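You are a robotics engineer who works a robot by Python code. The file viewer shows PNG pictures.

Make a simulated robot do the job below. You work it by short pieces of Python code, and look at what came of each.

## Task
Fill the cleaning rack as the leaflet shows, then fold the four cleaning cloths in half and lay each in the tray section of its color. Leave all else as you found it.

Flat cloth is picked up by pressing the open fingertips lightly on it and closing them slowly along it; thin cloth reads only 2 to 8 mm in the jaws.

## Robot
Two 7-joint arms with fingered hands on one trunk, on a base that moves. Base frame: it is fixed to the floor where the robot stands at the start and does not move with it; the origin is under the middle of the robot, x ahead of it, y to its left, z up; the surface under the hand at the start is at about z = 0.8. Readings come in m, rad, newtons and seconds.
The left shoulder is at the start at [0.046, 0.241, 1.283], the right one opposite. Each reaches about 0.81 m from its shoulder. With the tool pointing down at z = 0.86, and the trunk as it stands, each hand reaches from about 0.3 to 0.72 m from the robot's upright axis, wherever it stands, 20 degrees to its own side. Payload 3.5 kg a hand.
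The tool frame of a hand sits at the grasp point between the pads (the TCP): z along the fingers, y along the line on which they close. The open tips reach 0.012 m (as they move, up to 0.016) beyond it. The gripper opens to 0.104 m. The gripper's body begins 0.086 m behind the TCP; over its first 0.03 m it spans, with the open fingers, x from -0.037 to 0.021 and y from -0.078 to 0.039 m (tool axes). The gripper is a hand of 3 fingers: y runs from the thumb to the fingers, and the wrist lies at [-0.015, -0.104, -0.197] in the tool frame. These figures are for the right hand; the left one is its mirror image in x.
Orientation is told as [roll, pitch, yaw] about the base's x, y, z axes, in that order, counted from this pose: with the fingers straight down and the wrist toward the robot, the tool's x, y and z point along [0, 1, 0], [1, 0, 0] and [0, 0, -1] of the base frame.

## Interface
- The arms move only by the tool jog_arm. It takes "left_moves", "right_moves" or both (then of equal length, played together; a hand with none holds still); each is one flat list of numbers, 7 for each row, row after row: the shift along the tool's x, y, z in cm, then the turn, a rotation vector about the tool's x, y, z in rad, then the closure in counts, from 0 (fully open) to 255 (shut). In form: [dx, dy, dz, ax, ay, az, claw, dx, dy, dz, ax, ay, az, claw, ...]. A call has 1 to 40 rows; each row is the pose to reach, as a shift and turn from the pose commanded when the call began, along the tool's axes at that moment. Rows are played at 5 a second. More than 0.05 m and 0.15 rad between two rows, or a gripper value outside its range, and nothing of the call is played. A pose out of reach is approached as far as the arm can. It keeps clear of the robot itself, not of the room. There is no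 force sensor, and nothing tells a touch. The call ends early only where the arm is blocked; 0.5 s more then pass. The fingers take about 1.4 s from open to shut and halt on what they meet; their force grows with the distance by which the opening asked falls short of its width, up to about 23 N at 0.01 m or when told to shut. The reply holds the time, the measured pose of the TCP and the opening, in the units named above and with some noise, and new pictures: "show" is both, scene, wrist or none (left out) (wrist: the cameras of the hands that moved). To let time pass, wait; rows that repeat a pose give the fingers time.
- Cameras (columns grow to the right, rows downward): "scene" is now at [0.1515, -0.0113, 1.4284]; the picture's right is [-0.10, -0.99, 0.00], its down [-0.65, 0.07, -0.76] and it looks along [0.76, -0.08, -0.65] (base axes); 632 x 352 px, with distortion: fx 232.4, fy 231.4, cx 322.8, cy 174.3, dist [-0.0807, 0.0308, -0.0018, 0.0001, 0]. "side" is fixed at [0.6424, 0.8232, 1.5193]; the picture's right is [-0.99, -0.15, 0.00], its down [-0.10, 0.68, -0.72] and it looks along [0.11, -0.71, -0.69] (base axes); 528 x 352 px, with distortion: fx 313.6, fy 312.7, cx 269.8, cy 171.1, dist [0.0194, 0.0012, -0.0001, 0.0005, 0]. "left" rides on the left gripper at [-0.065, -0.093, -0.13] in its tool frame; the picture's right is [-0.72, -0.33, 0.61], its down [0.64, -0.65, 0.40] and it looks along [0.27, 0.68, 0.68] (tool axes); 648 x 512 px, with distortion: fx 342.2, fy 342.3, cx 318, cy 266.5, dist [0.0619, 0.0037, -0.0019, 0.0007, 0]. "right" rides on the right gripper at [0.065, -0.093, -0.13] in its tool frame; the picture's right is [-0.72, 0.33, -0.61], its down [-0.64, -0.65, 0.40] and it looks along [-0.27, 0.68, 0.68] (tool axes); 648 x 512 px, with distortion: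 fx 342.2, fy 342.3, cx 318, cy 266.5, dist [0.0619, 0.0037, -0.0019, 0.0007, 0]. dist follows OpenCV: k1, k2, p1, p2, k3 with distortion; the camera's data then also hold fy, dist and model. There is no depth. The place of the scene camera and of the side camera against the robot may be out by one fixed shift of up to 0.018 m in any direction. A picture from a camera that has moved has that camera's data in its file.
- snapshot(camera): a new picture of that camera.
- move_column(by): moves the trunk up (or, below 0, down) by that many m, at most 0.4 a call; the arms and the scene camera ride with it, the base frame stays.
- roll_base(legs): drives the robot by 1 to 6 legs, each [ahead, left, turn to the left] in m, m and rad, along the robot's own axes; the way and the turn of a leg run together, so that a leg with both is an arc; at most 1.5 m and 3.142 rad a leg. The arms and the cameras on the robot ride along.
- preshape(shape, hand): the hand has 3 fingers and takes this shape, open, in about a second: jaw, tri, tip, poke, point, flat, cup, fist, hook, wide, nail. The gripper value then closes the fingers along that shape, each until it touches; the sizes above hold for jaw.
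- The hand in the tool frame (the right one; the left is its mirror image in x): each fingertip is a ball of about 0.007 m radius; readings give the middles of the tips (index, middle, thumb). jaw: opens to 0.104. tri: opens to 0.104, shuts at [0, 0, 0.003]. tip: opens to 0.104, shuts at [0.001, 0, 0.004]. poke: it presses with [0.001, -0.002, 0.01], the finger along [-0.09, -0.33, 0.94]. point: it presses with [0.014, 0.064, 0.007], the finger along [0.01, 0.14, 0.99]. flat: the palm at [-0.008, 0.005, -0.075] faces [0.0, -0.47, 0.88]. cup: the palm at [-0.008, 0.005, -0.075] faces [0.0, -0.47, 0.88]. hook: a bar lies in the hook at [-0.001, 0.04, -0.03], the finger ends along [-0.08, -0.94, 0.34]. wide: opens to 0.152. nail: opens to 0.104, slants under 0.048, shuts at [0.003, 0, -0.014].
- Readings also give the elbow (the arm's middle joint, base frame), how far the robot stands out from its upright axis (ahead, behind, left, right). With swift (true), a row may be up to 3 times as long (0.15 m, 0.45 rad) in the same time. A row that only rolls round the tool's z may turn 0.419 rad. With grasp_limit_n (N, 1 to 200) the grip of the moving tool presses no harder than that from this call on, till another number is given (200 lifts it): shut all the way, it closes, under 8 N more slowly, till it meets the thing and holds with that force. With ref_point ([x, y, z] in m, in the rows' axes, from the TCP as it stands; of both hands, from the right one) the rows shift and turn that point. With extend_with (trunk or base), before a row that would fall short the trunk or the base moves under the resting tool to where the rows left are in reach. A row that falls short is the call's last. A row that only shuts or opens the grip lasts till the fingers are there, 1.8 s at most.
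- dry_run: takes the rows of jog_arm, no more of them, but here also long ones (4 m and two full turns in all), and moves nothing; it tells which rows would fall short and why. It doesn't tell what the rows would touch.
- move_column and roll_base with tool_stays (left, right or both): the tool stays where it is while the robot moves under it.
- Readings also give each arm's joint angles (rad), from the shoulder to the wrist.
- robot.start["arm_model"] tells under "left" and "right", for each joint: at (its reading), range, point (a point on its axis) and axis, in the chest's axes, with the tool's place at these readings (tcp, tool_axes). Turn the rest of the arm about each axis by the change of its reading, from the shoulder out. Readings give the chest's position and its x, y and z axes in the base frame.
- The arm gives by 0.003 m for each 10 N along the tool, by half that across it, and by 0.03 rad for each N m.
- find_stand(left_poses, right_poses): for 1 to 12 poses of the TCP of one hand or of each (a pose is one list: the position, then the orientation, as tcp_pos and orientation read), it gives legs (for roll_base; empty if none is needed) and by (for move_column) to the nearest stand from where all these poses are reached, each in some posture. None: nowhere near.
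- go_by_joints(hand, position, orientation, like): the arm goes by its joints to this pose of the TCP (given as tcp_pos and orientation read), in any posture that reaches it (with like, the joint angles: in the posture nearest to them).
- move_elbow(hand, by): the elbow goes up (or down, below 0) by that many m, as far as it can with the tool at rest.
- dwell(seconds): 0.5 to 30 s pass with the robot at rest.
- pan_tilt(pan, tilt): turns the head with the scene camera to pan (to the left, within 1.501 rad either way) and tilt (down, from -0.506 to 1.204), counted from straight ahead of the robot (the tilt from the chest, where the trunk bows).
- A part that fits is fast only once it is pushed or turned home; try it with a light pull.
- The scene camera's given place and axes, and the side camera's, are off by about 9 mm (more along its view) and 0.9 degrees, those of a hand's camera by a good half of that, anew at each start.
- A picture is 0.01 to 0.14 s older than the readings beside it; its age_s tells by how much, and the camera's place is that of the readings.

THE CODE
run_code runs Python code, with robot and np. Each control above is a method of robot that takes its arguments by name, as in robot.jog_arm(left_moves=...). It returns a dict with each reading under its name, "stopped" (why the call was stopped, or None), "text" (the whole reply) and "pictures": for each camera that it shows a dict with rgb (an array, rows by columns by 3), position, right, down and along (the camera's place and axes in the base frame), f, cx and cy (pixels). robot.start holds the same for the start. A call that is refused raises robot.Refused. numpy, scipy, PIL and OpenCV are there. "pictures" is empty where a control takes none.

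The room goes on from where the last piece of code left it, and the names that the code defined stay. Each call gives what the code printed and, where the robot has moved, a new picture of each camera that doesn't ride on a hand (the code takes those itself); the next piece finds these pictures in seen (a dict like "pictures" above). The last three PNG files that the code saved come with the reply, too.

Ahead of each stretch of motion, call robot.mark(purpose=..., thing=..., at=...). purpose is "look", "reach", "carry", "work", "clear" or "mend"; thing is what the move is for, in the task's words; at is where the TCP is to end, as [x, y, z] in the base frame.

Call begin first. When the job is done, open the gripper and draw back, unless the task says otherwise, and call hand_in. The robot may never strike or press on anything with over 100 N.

Request:
begin()

```text
The code runs in /workdir/runs/start0.
time_s: 0.0
left_tcp_pos: [0.4247, 0.1148, 1.0352]
left_orientation: [0.0, 0.0, 0.001]
left_grip_width: 0.1037
left_shape: jaw
left_fingertips: [[-0.0061, 0.0576, 0.003], [0.0109, 0.059, 0.0045], [-0.0004, -0.0592, 0.0018]]
left_joint angles: [0.443, 0.007, -0.438, 2.267, -0.12, -2.009, 0.374]
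left_elbow: [0.1794, 0.2297, 1.01]
right_tcp_pos: [0.3858, -0.2803, 1.0454]
right_orientation: [0.0, 0.001, -0.001]
right_grip_width: 0.1037
right_shape: jaw
right_fingertips: [[0.0055, 0.0584, 0.0023], [-0.0104, 0.0588, 0.0046], [-0.0002, -0.0595, 0.002]]
right_joint angles: [0.267, 0.571, 0.0, 2.477, 0.539, -1.902, 0.466]
right_elbow: [0.1244, -0.4035, 1.0385]
trunk travel left (down, up): [-0.378, 0.376]
robot x, y, heading: [0.0014, 0.002, 0.002]
stands out: [0.5, 0.24, 0.301, 0.475]
chest position: [0.0269, -0.0003, 1.2847]
chest axes: [[0.9973, 0.0, -0.0735], [0.0, 1.0, 0.0], [0.0735, 0.0, 0.9973]]
head pan, tilt: [-0.105, 0.709]
at 0 s; pictures: scene, side
```

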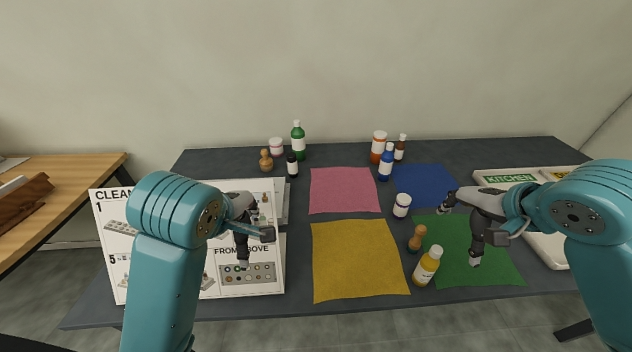

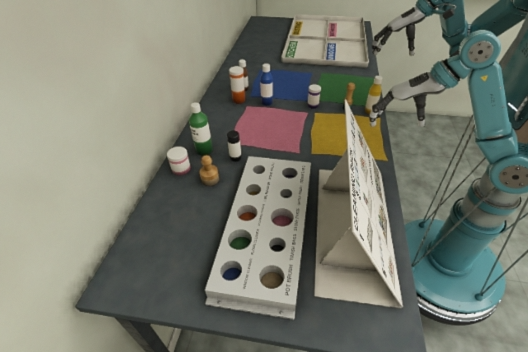

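```python
import numpy as np, cv2, json
from PIL import Image
print(robot.start.keys())
print(robot.start['arm_model'])
def save(p,name,scale=3,crop=None):
    im=p['rgb'] if isinstance(p,dict) else p
    if crop: im=im[crop[1]:crop[3],crop[0]:crop[2]]
    im=cv2.resize(np.ascontiguousarray(im),None,fx=scale,fy=scale,interpolation=cv2.INTER_CUBIC)
    Image.fromarray(im).save(name)
P0=robot.start['pictures']
for k,v in P0.items(): print(k,{a:b for a,b in v.items() if a!='rgb'})
save(P0['scene'],'a.png',3)
save(P0['side'],'b.png',3)
l=robot.snapshot(camera='left')
print(l['text'])
save(l['pictures']['left'],'c.png',2)
```

```text
dict_keys(['stopped', 'text', 'time_s', 'left_tcp_pos', 'left_orientation', 'left_grip_width', 'left_shape', 'left_fingertips', 'left_joint angles', 'left_elbow', 'right_tcp_pos', 'right_orientation', 'right_grip_width', 'right_shape', 'right_fingertips', 'right_joint angles', 'right_elbow', 'trunk travel left (down, up)', 'robot x, y, heading', 'stands out', 'chest position', 'chest axes', 'head pan, tilt', 'pictures', 'arm_model'])
{'left': {'at': [0.44331, 0.0075, -0.4386, 2.26648, -0.12113, -2.00975, 0.37402], 'range': [[-1.15192, 2.96706], [-0.40143, 2.56563], [-2.56563, 2.56563], [0.03491, 2.51327], [-2.86234, 2.86234], [-2.00713, 2.00713], [-3.00197, 3.00197]], 'point': [[0.02, 0.1735, 0.0], [0.02, 0.2405, 0.0], [0.0588, 0.2412, -0.0817], [0.1729, 0.2306, -0.2614], [0.229, 0.1935, -0.1962], [0.296, 0.1308, -0.0306], [0.3322, 0.1308, -0.072]], 'axis': [[0.0, -1.0, 0.0], [0.9033, 0.0, 0.429], [-0.4289, -0.0075, 0.9033], [-0.3807, -0.9053, -0.1883], [-0.3539, 0.3308, -0.8748], [-0.2747, -0.9309, -0.2408], [-0.6589, -0.0002, 0.7523]], 'slides': [False, False, False, False, False, False, False], 'tcp': [0.4146, 0.1158, -0.2197], 'tool_axes': [[-0.0001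, 1.0, 0.0001], [0.9973, 0.0001, 0.0735], [0.0735, 0.0001, -0.9973]]}, 'right': {'at': [0.26686, 0.57072, -0.00035, 2.47627, 0.53966, -1.90223, 0.46565], 'range': [[-1.15192, 2.96706], [-0.40143, 2.56563], [-2.56563, 2.56563], [0.03491, 2.51327], [-2.86234, 2.86234], [-2.00713, 2.00713], [-3.00197, 3.00197]], 'point': [[0.02, -0.1735, 0.0], [0.02, -0.2405, 0.0], [0.0401, -0.2894, -0.0734], [0.1147, -0.4035, -0.2372], [0.1779, -0.3752, -0.1743], [0.2576, -0.2947, -0.0226], [0.2938, -0.2947, -0.064]], 'axis': [[0.0, -1.0, 0.0], [-0.9646, 0.0, -0.2637], [0.2219, -0.5403, -0.8117], [-0.1422, -0.8415, 0.5212], [0.4209, 0.4252, 0.8013], [0.3383, -0.8932, 0.2962], [0.6589, 0.0001, -0.7523]], 'slides': [False, False, False, False, False, False, False], 'tcp': [0.3762, -0.2796, -0.2116], 'tool_axes': [[-0.0006, 1.0, -0.0004], [0.9973, 0.0006, 0.0735], [0.0735, -0.0003, -0.9973]]}}
scene {'position': array([ 0.1515, -0.0113,  1.4284]), 'right': array([-0.1046, -0.9945,  0.    ]), 'down': array([-0.6468,  0.068 , -0.7596]), 'along': array([ 0.7554, -0.0794, -0.6504]), 'f': 232.4, 'cx': 322.8, 'cy': 174.3, 'fy': 231.4, 'dist': array([-0.0807,  0.0308, -0.0018,  0.0001,  0.    ]), 'model': 'radial', 'age_s': 0.105}
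right {'position': array([ 0.2937, -0.214 ,  1.1761]), 'right': array([ 0.3274, -0.7192,  0.6128]), 'down': array([-0.652 , -0.6414, -0.4044]), 'along': array([ 0.6838, -0.2671, -0.679 ]), 'f': 342.2, 'cx': 318.0, 'cy': 266.5, 'fy': 342.3, 'dist': array([ 0.0619,  0.0037, -0.0019,  0.0007,  0.    ]), 'model': 'radial', 'age_s': 0.092}
left {'position': array([0.3303, 0.0528, 1.1633]), 'right': array([-0.3243, -0.7195, -0.6142]), 'down': array([-0.653 ,  0.64  , -0.4049]), 'along': array([ 0.6843,  0.2698, -0.6774]), 'f': 342.2, 'cx': 318.0, 'cy': 266.5, 'fy': 342.3, 'dist': array([ 0.0619,  0.0037, -0.0019,  0.0007,  0.    ]), 'model': 'radial', 'age_s': 0.083}
side {'position': array([0.6424, 0.8232, 1.5193]), 'right': array([-0.9889, -0.1487,  0.    ]), 'down': array([-0.103 ,  0.6849, -0.7214]), 'along': array([ 0.1073, -0.7133, -0.6926]), 'f': 313.6, 'cx': 269.8, 'cy': 171.1, 'fy': 312.7, 'dist': array([ 0.0194,  0.0012, -0.0001,  0.0005,  0.    ]), 'model': 'radial', 'age_s': 0.083}
taken
at 0 s; pictures: a.png, b.png, c.png
```

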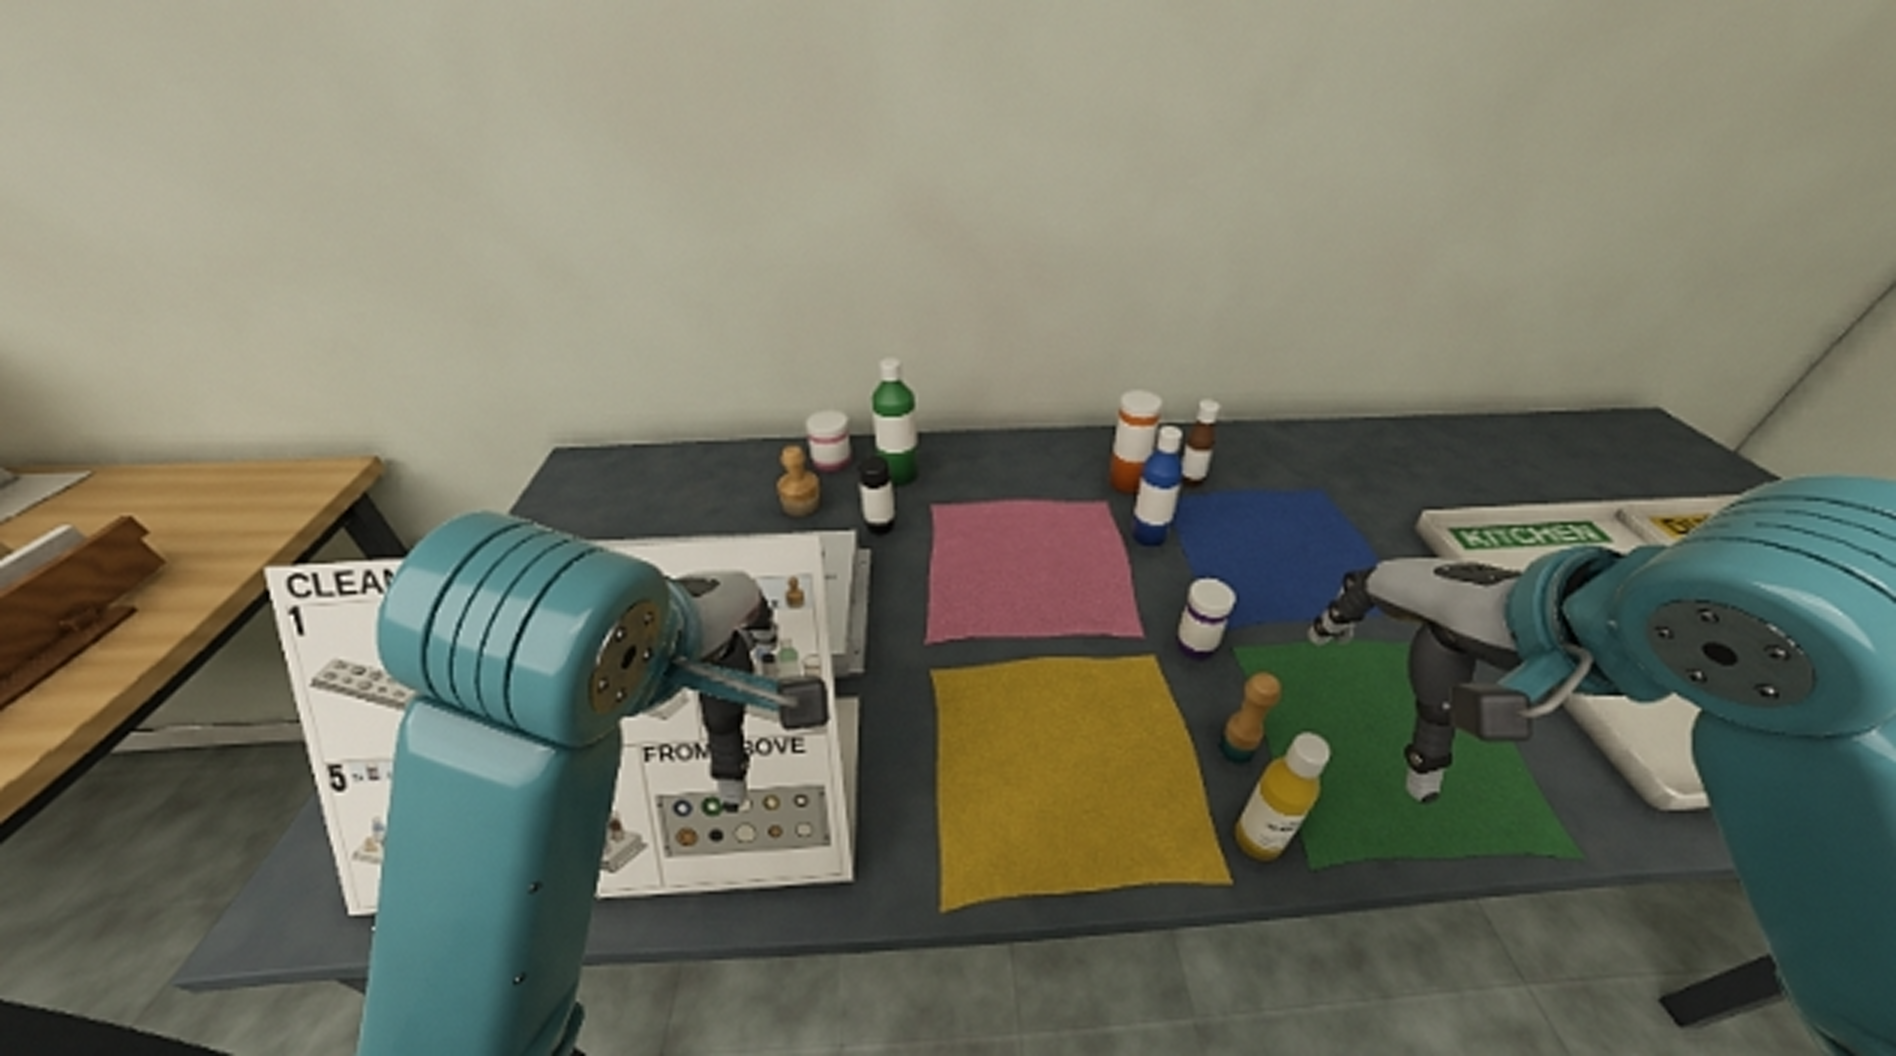

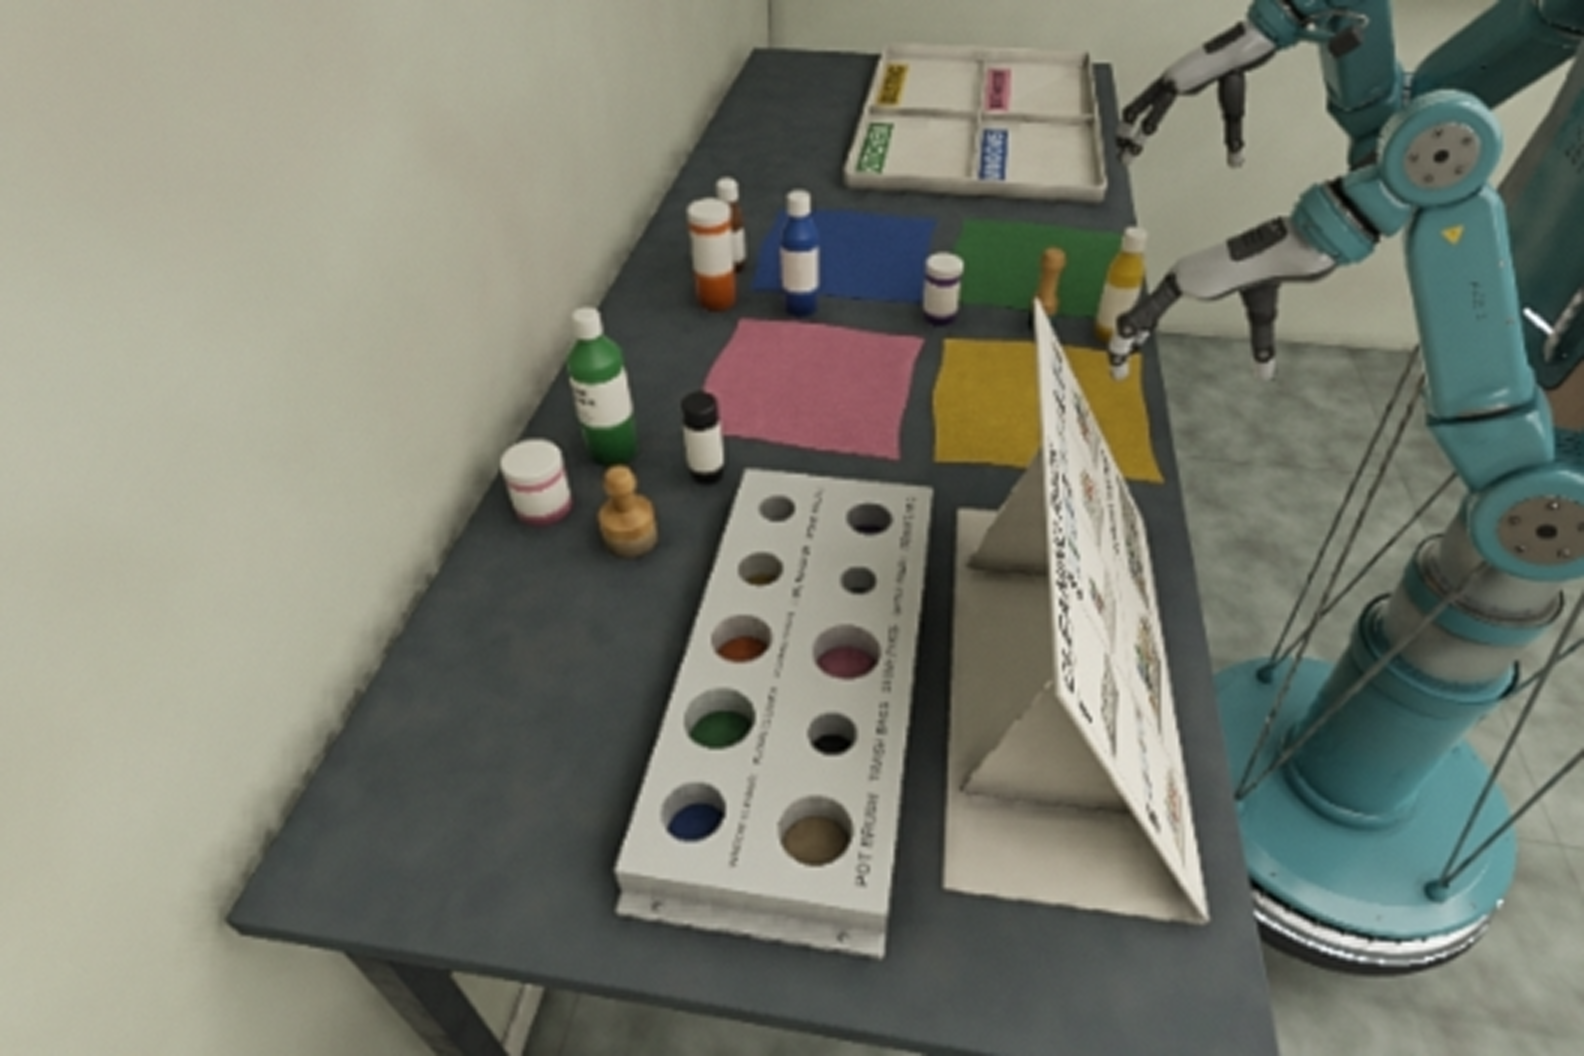

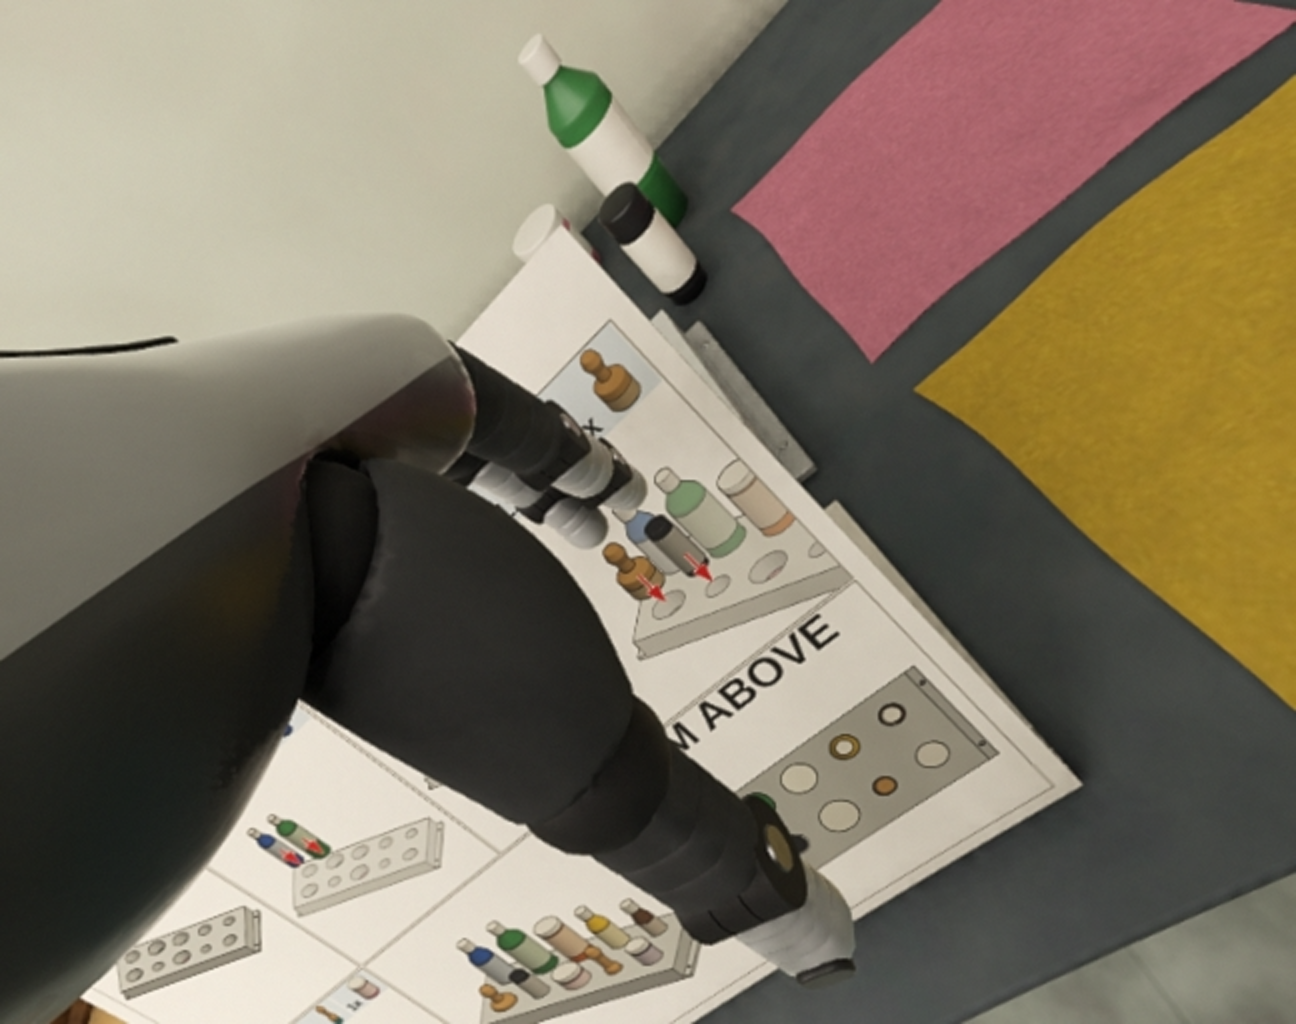

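```python
from scipy.spatial.transform import Rotation as Rot
def Kof(c): return np.array([[c['f'],0,c['cx']],[0,c['fy'],c['cy']],[0,0,1.]])
def Rof(c): return np.array([c['right'],c['down'],c['along']],float)
def ray(c,uv):
    n=cv2.undistortPointsIter(np.array([[uv]],float),Kof(c),np.array(c['dist'],float),None,None,(cv2.TERM_CRITERIA_COUNT|cv2.TERM_CRITERIA_EPS,50,1e-9))[0,0]
    d=Rof(c).T@np.array([n[0],n[1],1.]); return d/np.linalg.norm(d)
def onz(c,uv,z):
    d=ray(c,uv); p=np.array(c['position'],float); return p+d*(z-p[2])/d[2]
def proj(c,P):
    P=np.atleast_2d(np.array(P,float)); Q=(P-np.array(c['position']))@Rof(c).T
    uv,_=cv2.projectPoints(Q,np.zeros(3),np.zeros(3),Kof(c),np.array(c['dist'],float)); return uv[:,0]
def tri(obs):
    A=np.zeros((3,3));b=np.zeros(3)
    for c,uv in obs:
        d=ray(c,uv);M=np.eye(3)-np.outer(d,d);A+=M;b+=M@np.array(c['position'])
    p=np.linalg.solve(A,b)
    return p,[np.linalg.norm(np.cross(ray(c,uv),p-np.array(c['position']))) for c,uv in obs]
np.set_printoptions(precision=4,suppress=True)
S=P0['scene'];D=P0['side']
f3=lambda u,v:((u+.5)/3-.5,(v+.5)/3-.5)
for n,a,b in [('leaf TR',(819,534),(1036,300)),('leaf TL',(265,568),(1058,697)),('leaf BL',(349,914),(1208,920)),
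 ('pink FL',(932,504),(700,418)),('pink NL',(926,643),(899,458)),('pink NR',(1144,637),(923,339)),('pink FR',(1108,502),(740,320)),
 ('yel FL',(931,670),(935,461)),('yel NL',(942,911),(1162,481)),('yel FR',(1157,656),(944,339)),('table FL',(553,448),(229,919)),('table FR',(1660,408),(753,48)),
 ('green cap',(890,364),(586,316)),('blue cap',(1170,433),(798,198)),('orange',(1140,401),(709,210)),('brown',(1208,406),(727,185)),('yellow',(1310,748),(1135,235)),('purple',(1211,594),(944,264)),('pinkjar',(827,421),(533,460)),('black',(874,465),(700,404)),('potbrush',(793,455),(620,478)),('brush',(1262,688),(1053,259))]:
    print(n,*tri([(S,f3(*a)),(D,f3(*b))]))
save(P0['right'],'c.png',2)
```

```text
leaf TR [0.5553 0.0622 1.0776] [np.float64(0.0027337173799988246), np.float64(0.0027337173799989877)]
leaf TL [0.5567 0.4868 1.0745] [np.float64(0.008139704473006323), np.float64(0.008139704473006326)]
leaf BL [0.4032 0.4852 0.8221] [np.float64(0.006148522222707706), np.float64(0.006148522222707679)]
pink FL [ 0.905  -0.0388  0.8221] [np.float64(0.0011574820213303082), np.float64(0.0011574820213306324)]
pink NL [ 0.665  -0.0155  0.8111] [np.float64(0.0005117574033799612), np.float64(0.0005117574033797785)]
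pink NR [ 0.6517 -0.2679  0.8086] [np.float64(0.002046890220618524), np.float64(0.002046890220618529)]
pink FR [ 0.9099 -0.2926  0.8001] [np.float64(0.0008139930317810613), np.float64(0.000813993031781344)]
yel FL [ 0.6245 -0.0179  0.8111] [np.float64(0.0020145348430193476), np.float64(0.0020145348430194083)]
yel NL [ 0.3711 -0.0116  0.8167] [np.float64(0.00029837750683667187), np.float64(0.0002983775068366724)]
yel FR [ 0.6238 -0.2751  0.8069] [np.float64(0.001804331719653892), np.float64(0.0018043317196538328)]
table FL [1.1389 0.5766 0.7919] [np.float64(0.01013167459803505), np.float64(0.010131674598035356)]
table FR [ 1.115  -1.4436  0.7803] [np.float64(0.009156087955524458), np.float64(0.009156087955524063)]
green cap [1.0048 0.0067 0.9847] [np.float64(0.0017948119131280381), np.float64(0.001794811913127908)]
blue cap [ 0.8313 -0.3274  0.9682] [np.float64(0.0013536669676002596), np.float64(0.0013536669676000323)]
orange [ 0.9521 -0.3304  0.9416] [np.float64(0.0013172331486258225), np.float64(0.0013172331486256427)]
brown [ 0.9495 -0.4298  0.9306] [np.float64(0.0020981225340113425), np.float64(0.0020981225340115017)]
yellow [ 0.4063 -0.3008  0.9611] [np.float64(0.002231027440785582), np.float64(0.002231027440785459)]
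purple [ 0.6346 -0.3228  0.8919] [np.float64(0.0018476509530480196), np.float64(0.0018476509530478984)]
pinkjar [1.0512 0.109  0.8693] [np.float64(0.004967214272939056), np.float64(0.004967214272939229)]
black [0.8826 0.0354 0.9057] [np.float64(0.0030140797342687034), np.float64(0.003014079734268711)]
potbrush [0.9407 0.1461 0.8889] [np.float64(0.0034030989410663882), np.float64(0.0034030989410666532)]
brush [ 0.4964 -0.3146  0.914 ] [np.float64(0.0024908723474962205), np.float64(0.0024908723474961663)]
at 0 s; pictures: c.png
```

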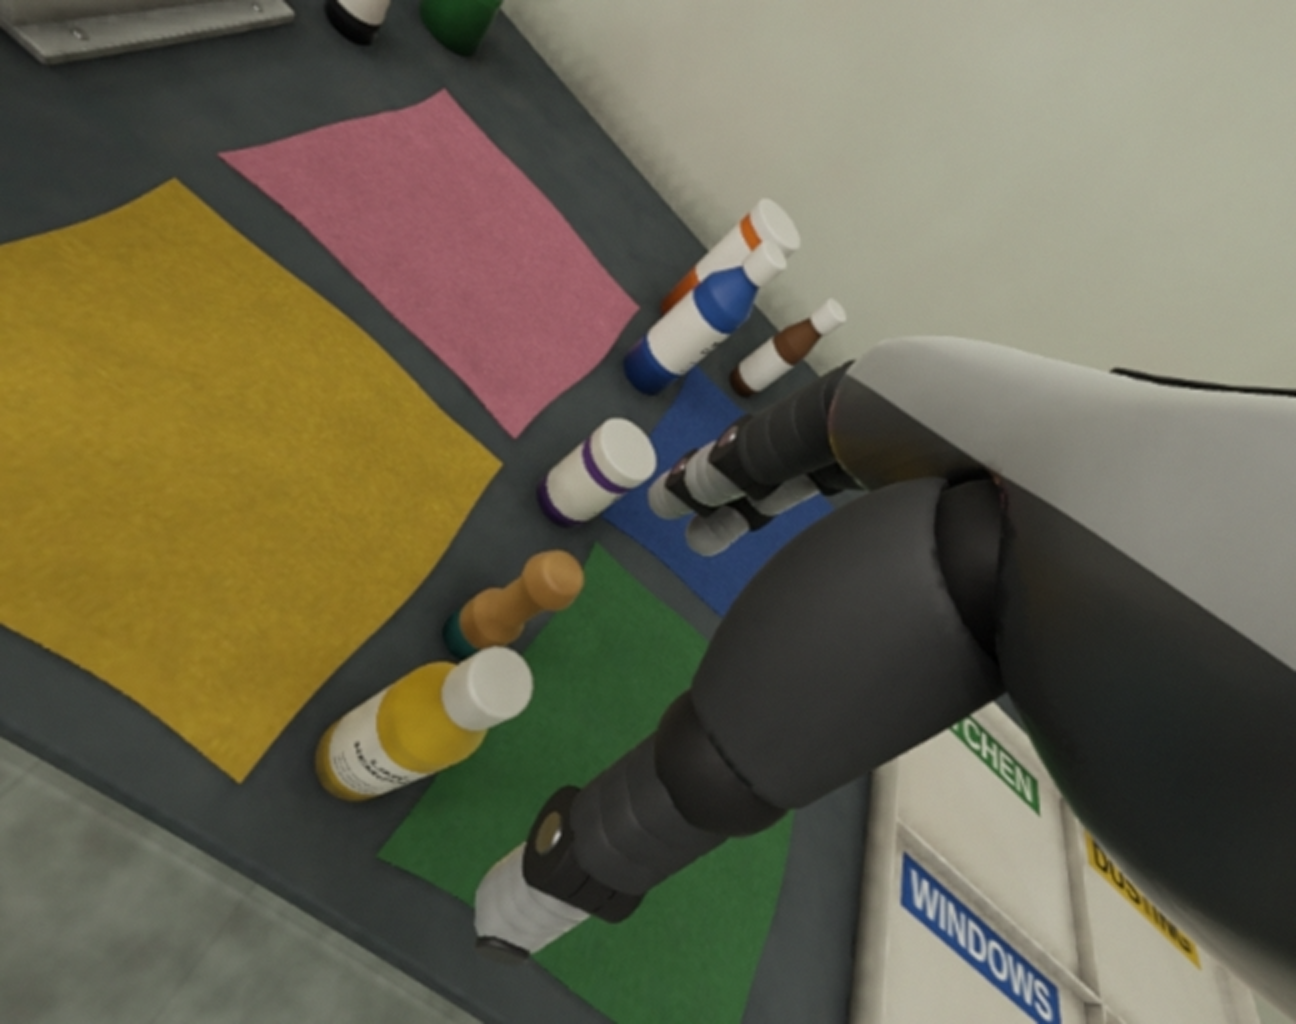

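```python
TL=np.array([0.5567,0.4868,1.0745]);TR=np.array([0.5553,0.0622,1.0776]);BL=np.array([0.4032,0.4852,0.815])
def rect(c,O,U,V,W,H):
    u,v=np.meshgrid(np.linspace(-.05,1.05,W),np.linspace(-.05,1.05,H))
    P=O+u[...,None]*U+v[...,None]*V
    uv=proj(c,P.reshape(-1,3)).reshape(H,W,2).astype(np.float32)
    return cv2.remap(c['rgb'],uv[...,0],uv[...,1],cv2.INTER_CUBIC)
ims=[rect(P0[k],TL,TR-TL,BL-TL,840,600) for k in ('side','left')]
save(np.hstack(ims),'a.png',1)
for n,p in [('pinkjar',[1.05,0.11,0.86]),('green',[1.0,0.0,0.97]),('orange',[0.95,-0.33,0.93]),('hole',[0.77,0.46,0.98]),('hole',[0.67,0.46,0.89])]:
  for o in ([0,0,0],[0,-0.5,0]):
    r=robot.find_stand(left_poses=[p+o]); print(n,o,r['text'])
r=robot.dry_run(left_moves=[10,0,0,0,0,0,0]);print(r)
```

```text
pinkjar [0, 0, 0] legs: [[0.225, 0.075, 0.0], [0.0, 0.0, -1.047]]
by: -0.1
pinkjar [0, -0.5, 0] legs: [[0.15, 0.075, 0.0], [0.0, 0.0, -1.047]]
by: -0.2
green [0, 0, 0] legs: [[0.225, 0.0, 0.0], [0.0, 0.0, -1.047]]
by: 0.0
green [0, -0.5, 0] legs: [[0.225, -0.15, 0.0], [0.0, 0.0, -0.262]]
by: -0.1
orange [0, 0, 0] legs: [[0.225, -0.375, 0.0], [0.0, 0.0, -0.524]]
by: -0.1
orange [0, -0.5, 0] legs: [[0.225, -0.375, 0.0], [0.0, 0.0, -0.262]]
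by: -0.1
hole [0, 0, 0] legs: [[0.225, 0.075, 0.0]]
by: 0.0
hole [0, -0.5, 0] legs: [[0.15, 0.075, 0.0]]
by: 0.0
hole [0, 0, 0] legs: [[0.075, 0.075, 0.0]]
by: -0.1
hole [0, -0.5, 0] legs: []
by: -0.2
{'stopped': None, 'text': 'every row is in reach\nleft fingertips at the last pose, as now bent (base frame): [[0.482, 0.21, 1.031], [0.483, 0.227, 1.03], [0.365, 0.216, 1.032]]', 'every row is in reach': '', 'left fingertips at the last pose, as now bent (base frame)': [[0.482, 0.21, 1.031], [0.483, 0.227, 1.03], [0.365, 0.216, 1.032]], 'pictures': {}}
at 0 s; pictures: scene, side, a.png
```

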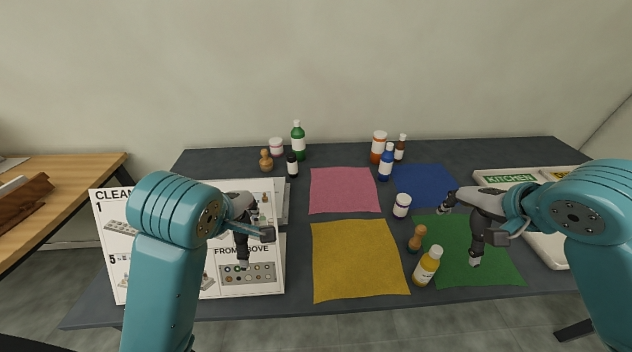

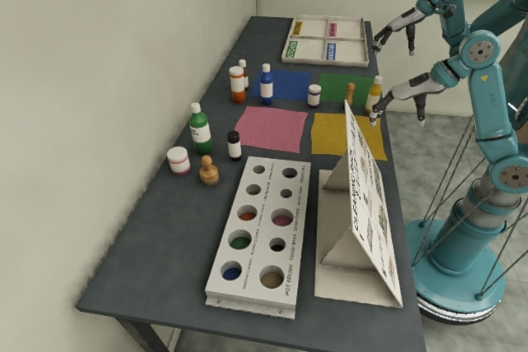

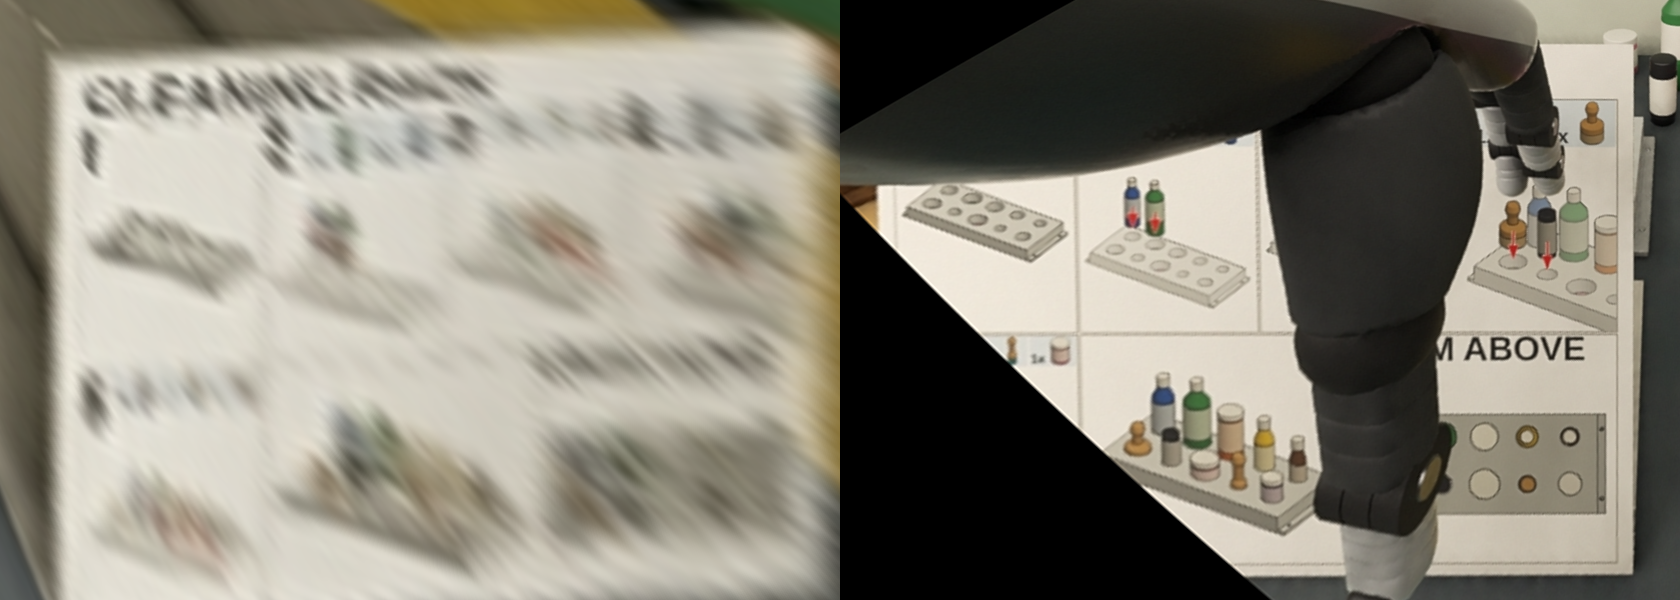

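```python
print({k:v for k,v in l.items() if k!='pictures'})
R0=np.array([[0,1,0],[1,0,0],[0,0,-1.]]).T
def o2R(o): return Rot.from_euler('xyz',o).as_matrix()@R0
def R2o(R): return Rot.from_matrix(R@R0.T).as_euler('xyz')
ST={k:v for k,v in robot.start.items() if k not in('pictures','text','arm_model')}
GR={'left':0,'right':0}
LOG=[]
def upd(r):
    for k,v in r.items():
        if k not in('pictures','text'): ST[k]=v
    if r.get('stopped'): print('STOPPED:',r['stopped'])
    return r
def pose(h): return np.array(ST[h+'_tcp_pos'],float),o2R(ST[h+'_orientation'])
def st(hs=('left','right')):
    if isinstance(hs,str): hs=[hs]
    for h in hs: print(h,ST[h+'_tcp_pos'],ST[h+'_orientation'],'w',ST[h+'_grip_width'],'elb',ST[h+'_elbow'],'q',ST[h+'_joint angles'])
    print('base',ST['robot x, y, heading'],'chest',ST['chest position'],ST['chest axes'][0],'t',ST['time_s'])
def rows_from(h,poses,base=None):
    p0,Ra=base if base is not None else pose(h); out=[]
    for p,R,g in poses:
        out+=list(Ra.T@(np.array(p)-p0)*100)+list(Rot.from_matrix(Ra.T@R).as_rotvec())+[float(np.clip(round(g),0,255))]
    return [float(x) for x in out]
def path(start,wps,v=0.04,w=0.12,blend=0.04,n=None,ease=True):
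    """start=(p,R,g); wps=list of (p,R|None,g|None). Corner-rounded, eased path -> list of row poses"""
    pts=[(np.array(start[0],float),start[1],start[2])]
    for q in wps:
        q=list(q)+[None]*(3-len(q))
        pts.append((np.array(q[0],float),pts[-1][1] if q[1] is None else q[1],pts[-1][2] if q[2] is None else q[2]))
    dense=[]
    for a,b in zip(pts[:-1],pts[1:]):
        rv=Rot.from_matrix(a[1].T@b[1]).as_rotvec()
        L=max(np.linalg.norm(b[0]-a[0]),np.linalg.norm(rv)*v/w,1e-4); m=max(2,int(L/0.001))
        for t in np.arange(m)/m: dense.append(np.r_[a[0]+t*(b[0]-a[0]),Rot.from_matrix(a[1]@Rot.from_rotvec(rv*t).as_matrix()).as_quat(),a[2]+t*(b[2]-a[2])])
    dense.append(np.r_[pts[-1][0],Rot.from_matrix(pts[-1][1]).as_quat(),pts[-1][2]]); A=np.array(dense)
    for i in range(1,len(A)):
        if A[i,3:7]@A[i-1,3:7]<0: A[i,3:7]*=-1
    k=int(blend/0.001); B=A.copy()
    for i in range(len(A)):
        j=min(k,i,len(A)-1-i); B[i]=A[i-j:i+j+1].mean(0)
    Rs=Rot.from_quat(B[:,3:7])
    ds=np.maximum(np.maximum(np.linalg.norm(np.diff(B[:,:3],axis=0),axis=1)/v,(Rs[:-1].inv()*Rs[1:]).magnitude()/w),1e-6)
    s=np.r_[0,np.cumsum(ds)]
    if n is None: n=max(1,int(np.ceil(s[-1]+(1.2 if ease and s[-1]>0.5 else 0))))
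    wt=np.ones(n)
    if ease and n>=3: wt[0]=0.5; wt[-1]=0.35
    if ease and n>=7: wt[-2]=0.8
    ss=np.cumsum(wt)/wt.sum()*s[-1]
    C=np.array([np.interp(ss,s,B[:,c]) for c in range(8)]).T
    return [(c[:3],Rot.from_quat(c[3:7]).as_matrix(),c[7]) for c in C]
def snap(cam,tag=''):
    p=robot.snapshot(camera=cam)['pictures'][cam]; p=dict(p); p['cam']=cam; p['tag']=tag
    if cam in('left','right'): p['tcp']=pose(cam)
    p['st']=dict(ST); LOG.append(p); return p
def play(d,dry=False,**kw):
    args={h+'_moves':rows_from(h,ps) for h,ps in d.items()}
    if dry:
        r=robot.dry_run(**args); print(r['text']); return r
    r=upd(robot.jog_arm(**args,**kw))
    for h,ps in d.items(): GR[h]=float(round(ps[-1][2]))
    return r
def go(h,wps,dry=False,v=0.04,w=0.12,blend=0.04,hold=0,**kw):
    ps=path((*pose(h),GR[h]),wps,v,w,blend); ps+= [ps[-1]]*hold
    return play({h:ps},dry,**kw)
def go2(wl,wr,dry=False,v=0.04,w=0.12,blend=0.04,hold=0,**kw):
    n=max(len(path((*pose('left'),GR['left']),wl,v,w,blend)),len(path((*pose('right'),GR['right']),wr,v,w,blend)))
    d={h:path((*pose(h),GR[h]),x,v,w,blend,n=n) for h,x in(('left',wl),('right',wr))}
    for h in d: d[h]+=[d[h][-1]]*hold
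    return play(d,dry,**kw)
for k in ('left','right','scene','side'): snap(k,'start')
tgt=[0.41,0.30,1.10]
go('left',[(tgt,)],dry=True)
robot.mark(purpose='look',thing='leaflet',at=tgt)
r=go('left',[(tgt,)]); print(r['text'])
c=snap('left','leaf'); save(c,'a.png',2)
save(rect(c,TL,TR-TL,BL-TL,1260,900),'b.png',1)
```

```text
{'stopped': None, 'text': 'taken', 'taken': ''}
left hand would fall short: row 2, 3, 4, 5, 6, 7 (row 2: the arm would meet the robot's body; short by 0.025 m and 0.0 rad; another posture of the arm reaches the last pose; with extend_with the robot looks for a place from which the rows are in reach)
left fingertips at the last pose, as now bent (base frame): [[0.467, 0.295, 1.096], [0.468, 0.312, 1.095], [0.35, 0.301, 1.097]]
time_s: 0.8
left_tcp_pos: [0.4219, 0.1399, 1.0428]
left_orientation: [-0.002, 0.0, 0.001]
left_grip_width: 0.1037
left_shape: jaw
left_fingertips: [[-0.0061, 0.0576, 0.003], [0.0109, 0.059, 0.0045], [-0.0004, -0.0592, 0.0018]]
left_joint angles: [0.386, -0.157, -0.26, 2.313, -0.253, -2.011, 0.091]
left_elbow: [0.1627, 0.1857, 1.0073]
left hand out of reach, approached as far as the arm can: row 2 (row 2: the arm would meet the robot's body; short by 0.027 m and 0.0 rad)
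right_tcp_pos: [0.3859, -0.2801, 1.0453]
right_orientation: [0.0, 0.001, -0.001]
right_grip_width: 0.1037
right_shape: jaw
right_fingertips: [[0.0055, 0.0584, 0.0023], [-0.0104, 0.0588, 0.0046], [-0.0002, -0.0595, 0.002]]
right_joint angles: [0.267, 0.571, 0.0, 2.477, 0.541, -1.902, 0.466]
right_elbow: [0.126, -0.4049, 1.0402]
left joints allow a turn about the tool's z of: [4.189, 0.0]
trunk travel left (down, up): [-0.378, 0.376]
robot x, y, heading: [0.0014, 0.002, 0.002]
stands out: [0.498, 0.24, 0.301, 0.475]
chest position: [0.0271, -0.0001, 1.2844]
chest axes: [[0.9973, 0.0, -0.0738], [0.0, 1.0, -0.0001], [0.0738, 0.0001, 0.9973]]
head pan, tilt: [-0.105, 0.709]
at 1 s; pictures: scene, side, a.png, b.png
```

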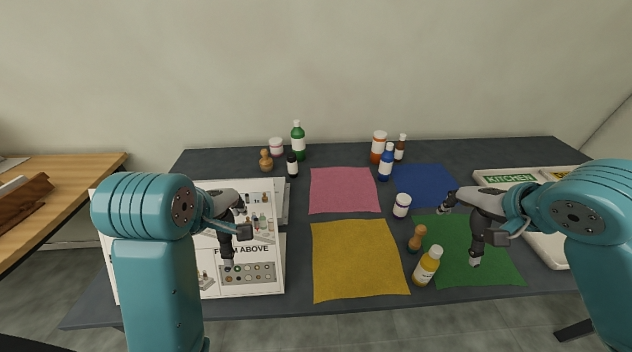

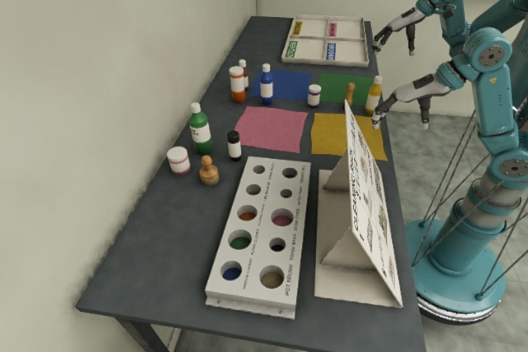

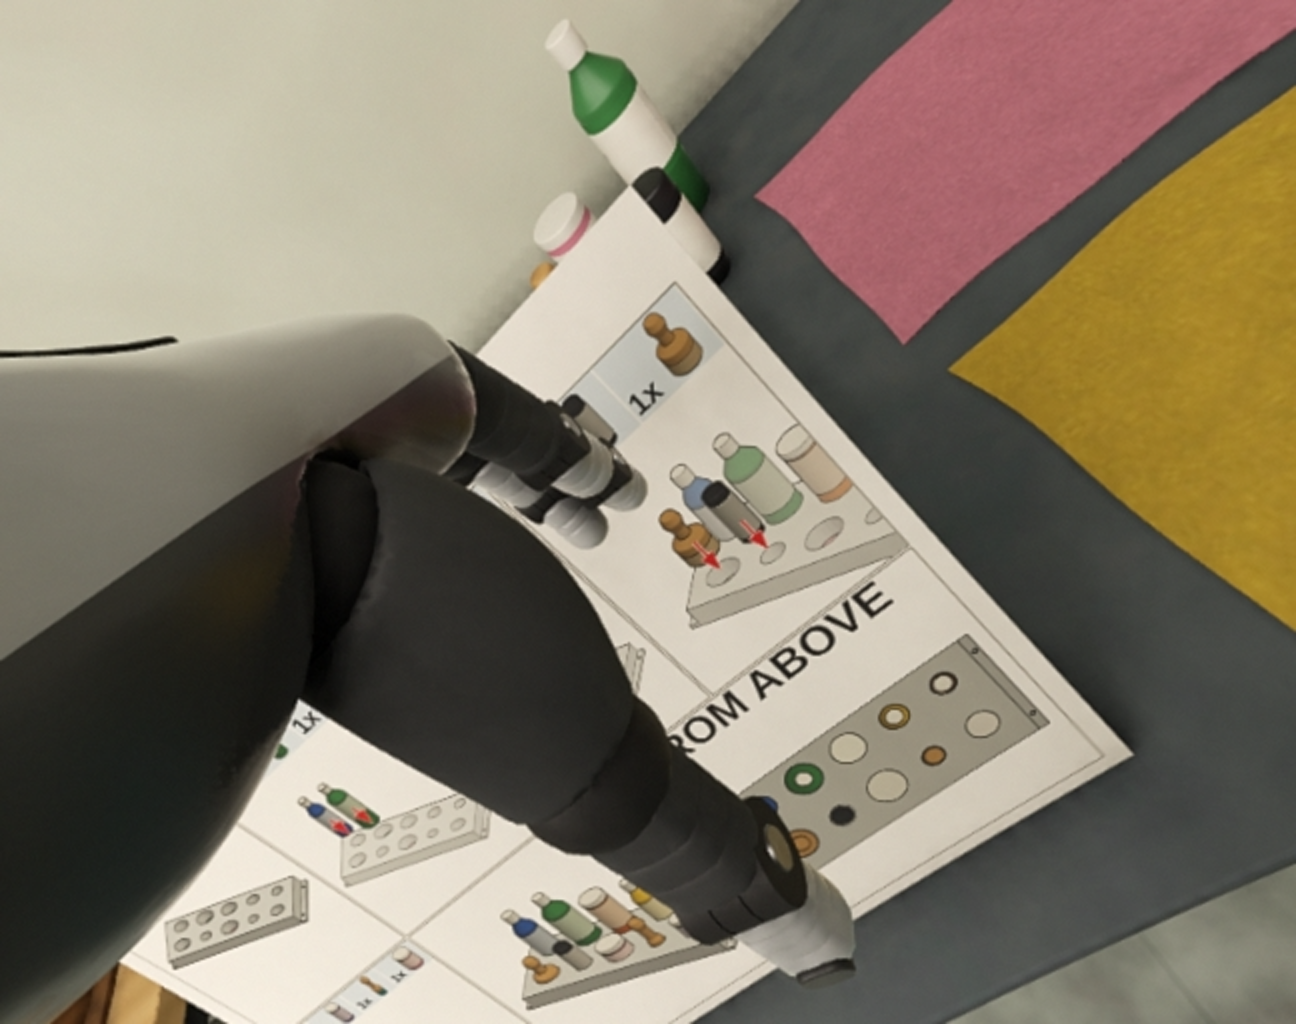

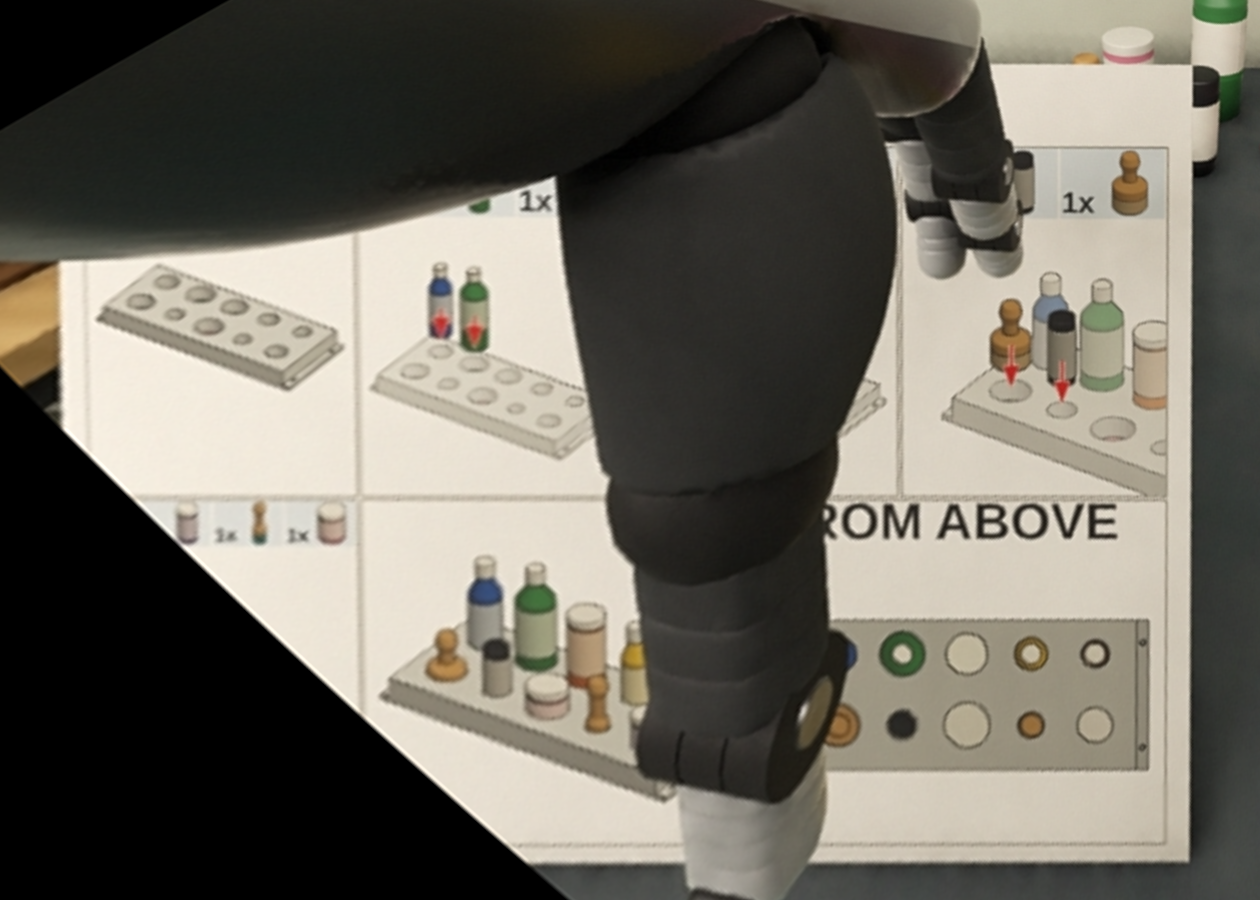

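```python
from scipy.optimize import least_squares
AM=robot.start['arm_model']
def fk(h,q,chest=None):
    m=AM[h]; R=np.eye(3); t=np.zeros(3); pts=[]
    for i in range(7):
        p=np.array(m['point'][i]); a=np.array(m['axis'][i]); a=a/np.linalg.norm(a)
        pts.append(R@p+t)
        Ri=Rot.from_rotvec(a*(q[i]-m['at'][i])).as_matrix()
        t=R@(p-Ri@p)+t; R=R@Ri
    tcp=R@np.array(m['tcp'])+t; Rt=R@np.array(m['tool_axes']).T
    cp,cR=chest if chest is not None else (np.array(ST['chest position']),np.array(ST['chest axes']).T)
    return cR@tcp+cp,cR@Rt,np.array(pts)@cR.T+cp
for h in('left','right'):
    p,R,pts=fk(h,ST[h+'_joint angles']); print(p,R2o(R),pts[3],pose(h)[0],ST[h+'_elbow']); print(pts)
# holes from side camera
hs={'blue':(694,811),'green':(720,718),'orange':(741,638),'yellow':(761,568),'brown':(777,508),'pot':(816,831),'black':(832,733),'pink':(847,651),'brush':(858,580),'purple':(869,517)}
for k,v in hs.items(): print(k,onz(D,f3(*v),0.84))
print('rack top corners',[onz(D,f3(*v),0.84) for v in[(617,872),(888,916),(933,487),(746,470)]])
print('rack bottom',[onz(D,f3(*v),0.80) for v in[(617,913),(884,956)]])
print('wood table',onz(S,f3(378,458),0.75),onz(S,f3(0,825),0.75))
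print('near edge',[onz(S,f3(*v),0.80) for v in[(178,986),(700,955),(1300,912),(1720,870)]])
print('tray',[onz(D,f3(*v),0.825) for v in[(846,172),(1106,184),(1090,55),(885,46)]])
save(D,'a.png',6,(190,140,330,330))
save(S,'b.png',7,(240,105,470,305))
```

```text
[0.422  0.1398 1.0439] [-0.0008  0.0006  0.0002] [0.1646 0.186  1.009 ] [0.4219 0.1399 1.0428] [0.1627, 0.1857, 1.0073]
[[0.047  0.1734 1.2829]
 [0.047  0.2404 1.2829]
 [0.0745 0.2263 1.1979]
 [0.1646 0.186  1.009 ]
 [0.23   0.1705 1.0743]
 [0.3178 0.155  1.2413]
 [0.3508 0.155  1.1973]]
[ 0.3866 -0.2795  1.0459] [ 0.0002 -0.0003  0.0015] [ 0.124  -0.4037  1.0395] [ 0.3859 -0.2801  1.0453] [0.126, -0.4049, 1.0402]
[[ 0.047  -0.1736  1.2829]
 [ 0.047  -0.2406  1.2829]
 [ 0.0617 -0.2895  1.2083]
 [ 0.124  -0.4037  1.0395]
 [ 0.1916 -0.3754  1.0976]
 [ 0.2822 -0.2948  1.2431]
 [ 0.3152 -0.2948  1.1991]]
blue [0.7878 0.4698 0.84  ]
green [0.7863 0.3828 0.84  ]
orange [0.7861 0.2954 0.84  ]
yellow [0.7843 0.2065 0.84  ]
brown [0.7837 0.1193 0.84  ]
pot [0.6909 0.4722 0.84  ]
black [0.6903 0.3834 0.84  ]
pink [0.6883 0.2958 0.84  ]
brush [0.6882 0.2081 0.84  ]
purple [0.6868 0.1186 0.84  ]
rack top corners [array([0.8327, 0.5263, 0.84  ]), array([0.6303, 0.529 , 0.84  ]), array([0.6237, 0.062 , 0.84  ]), array([0.8279, 0.0645, 0.84  ])]
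rack bottom [array([0.8343, 0.54  , 0.8   ]), array([0.6299, 0.5414, 0.8   ])]
wood table [1.225  0.9273 0.75  ] [0.5711 0.9277 0.75  ]
near edge [array([0.3782, 0.6   , 0.8   ]), array([0.36  , 0.1893, 0.8   ]), array([ 0.3395, -0.3162,  0.8   ]), array([ 0.3273, -0.7119,  0.8   ])]
tray [array([ 0.816 , -0.7396,  0.825 ]), array([ 0.3807, -0.7551,  0.825 ]), array([ 0.3695, -1.3913,  0.825 ]), array([ 0.8097, -1.3887,  0.825 ])]
at 1 s; pictures: a.png, b.png
```

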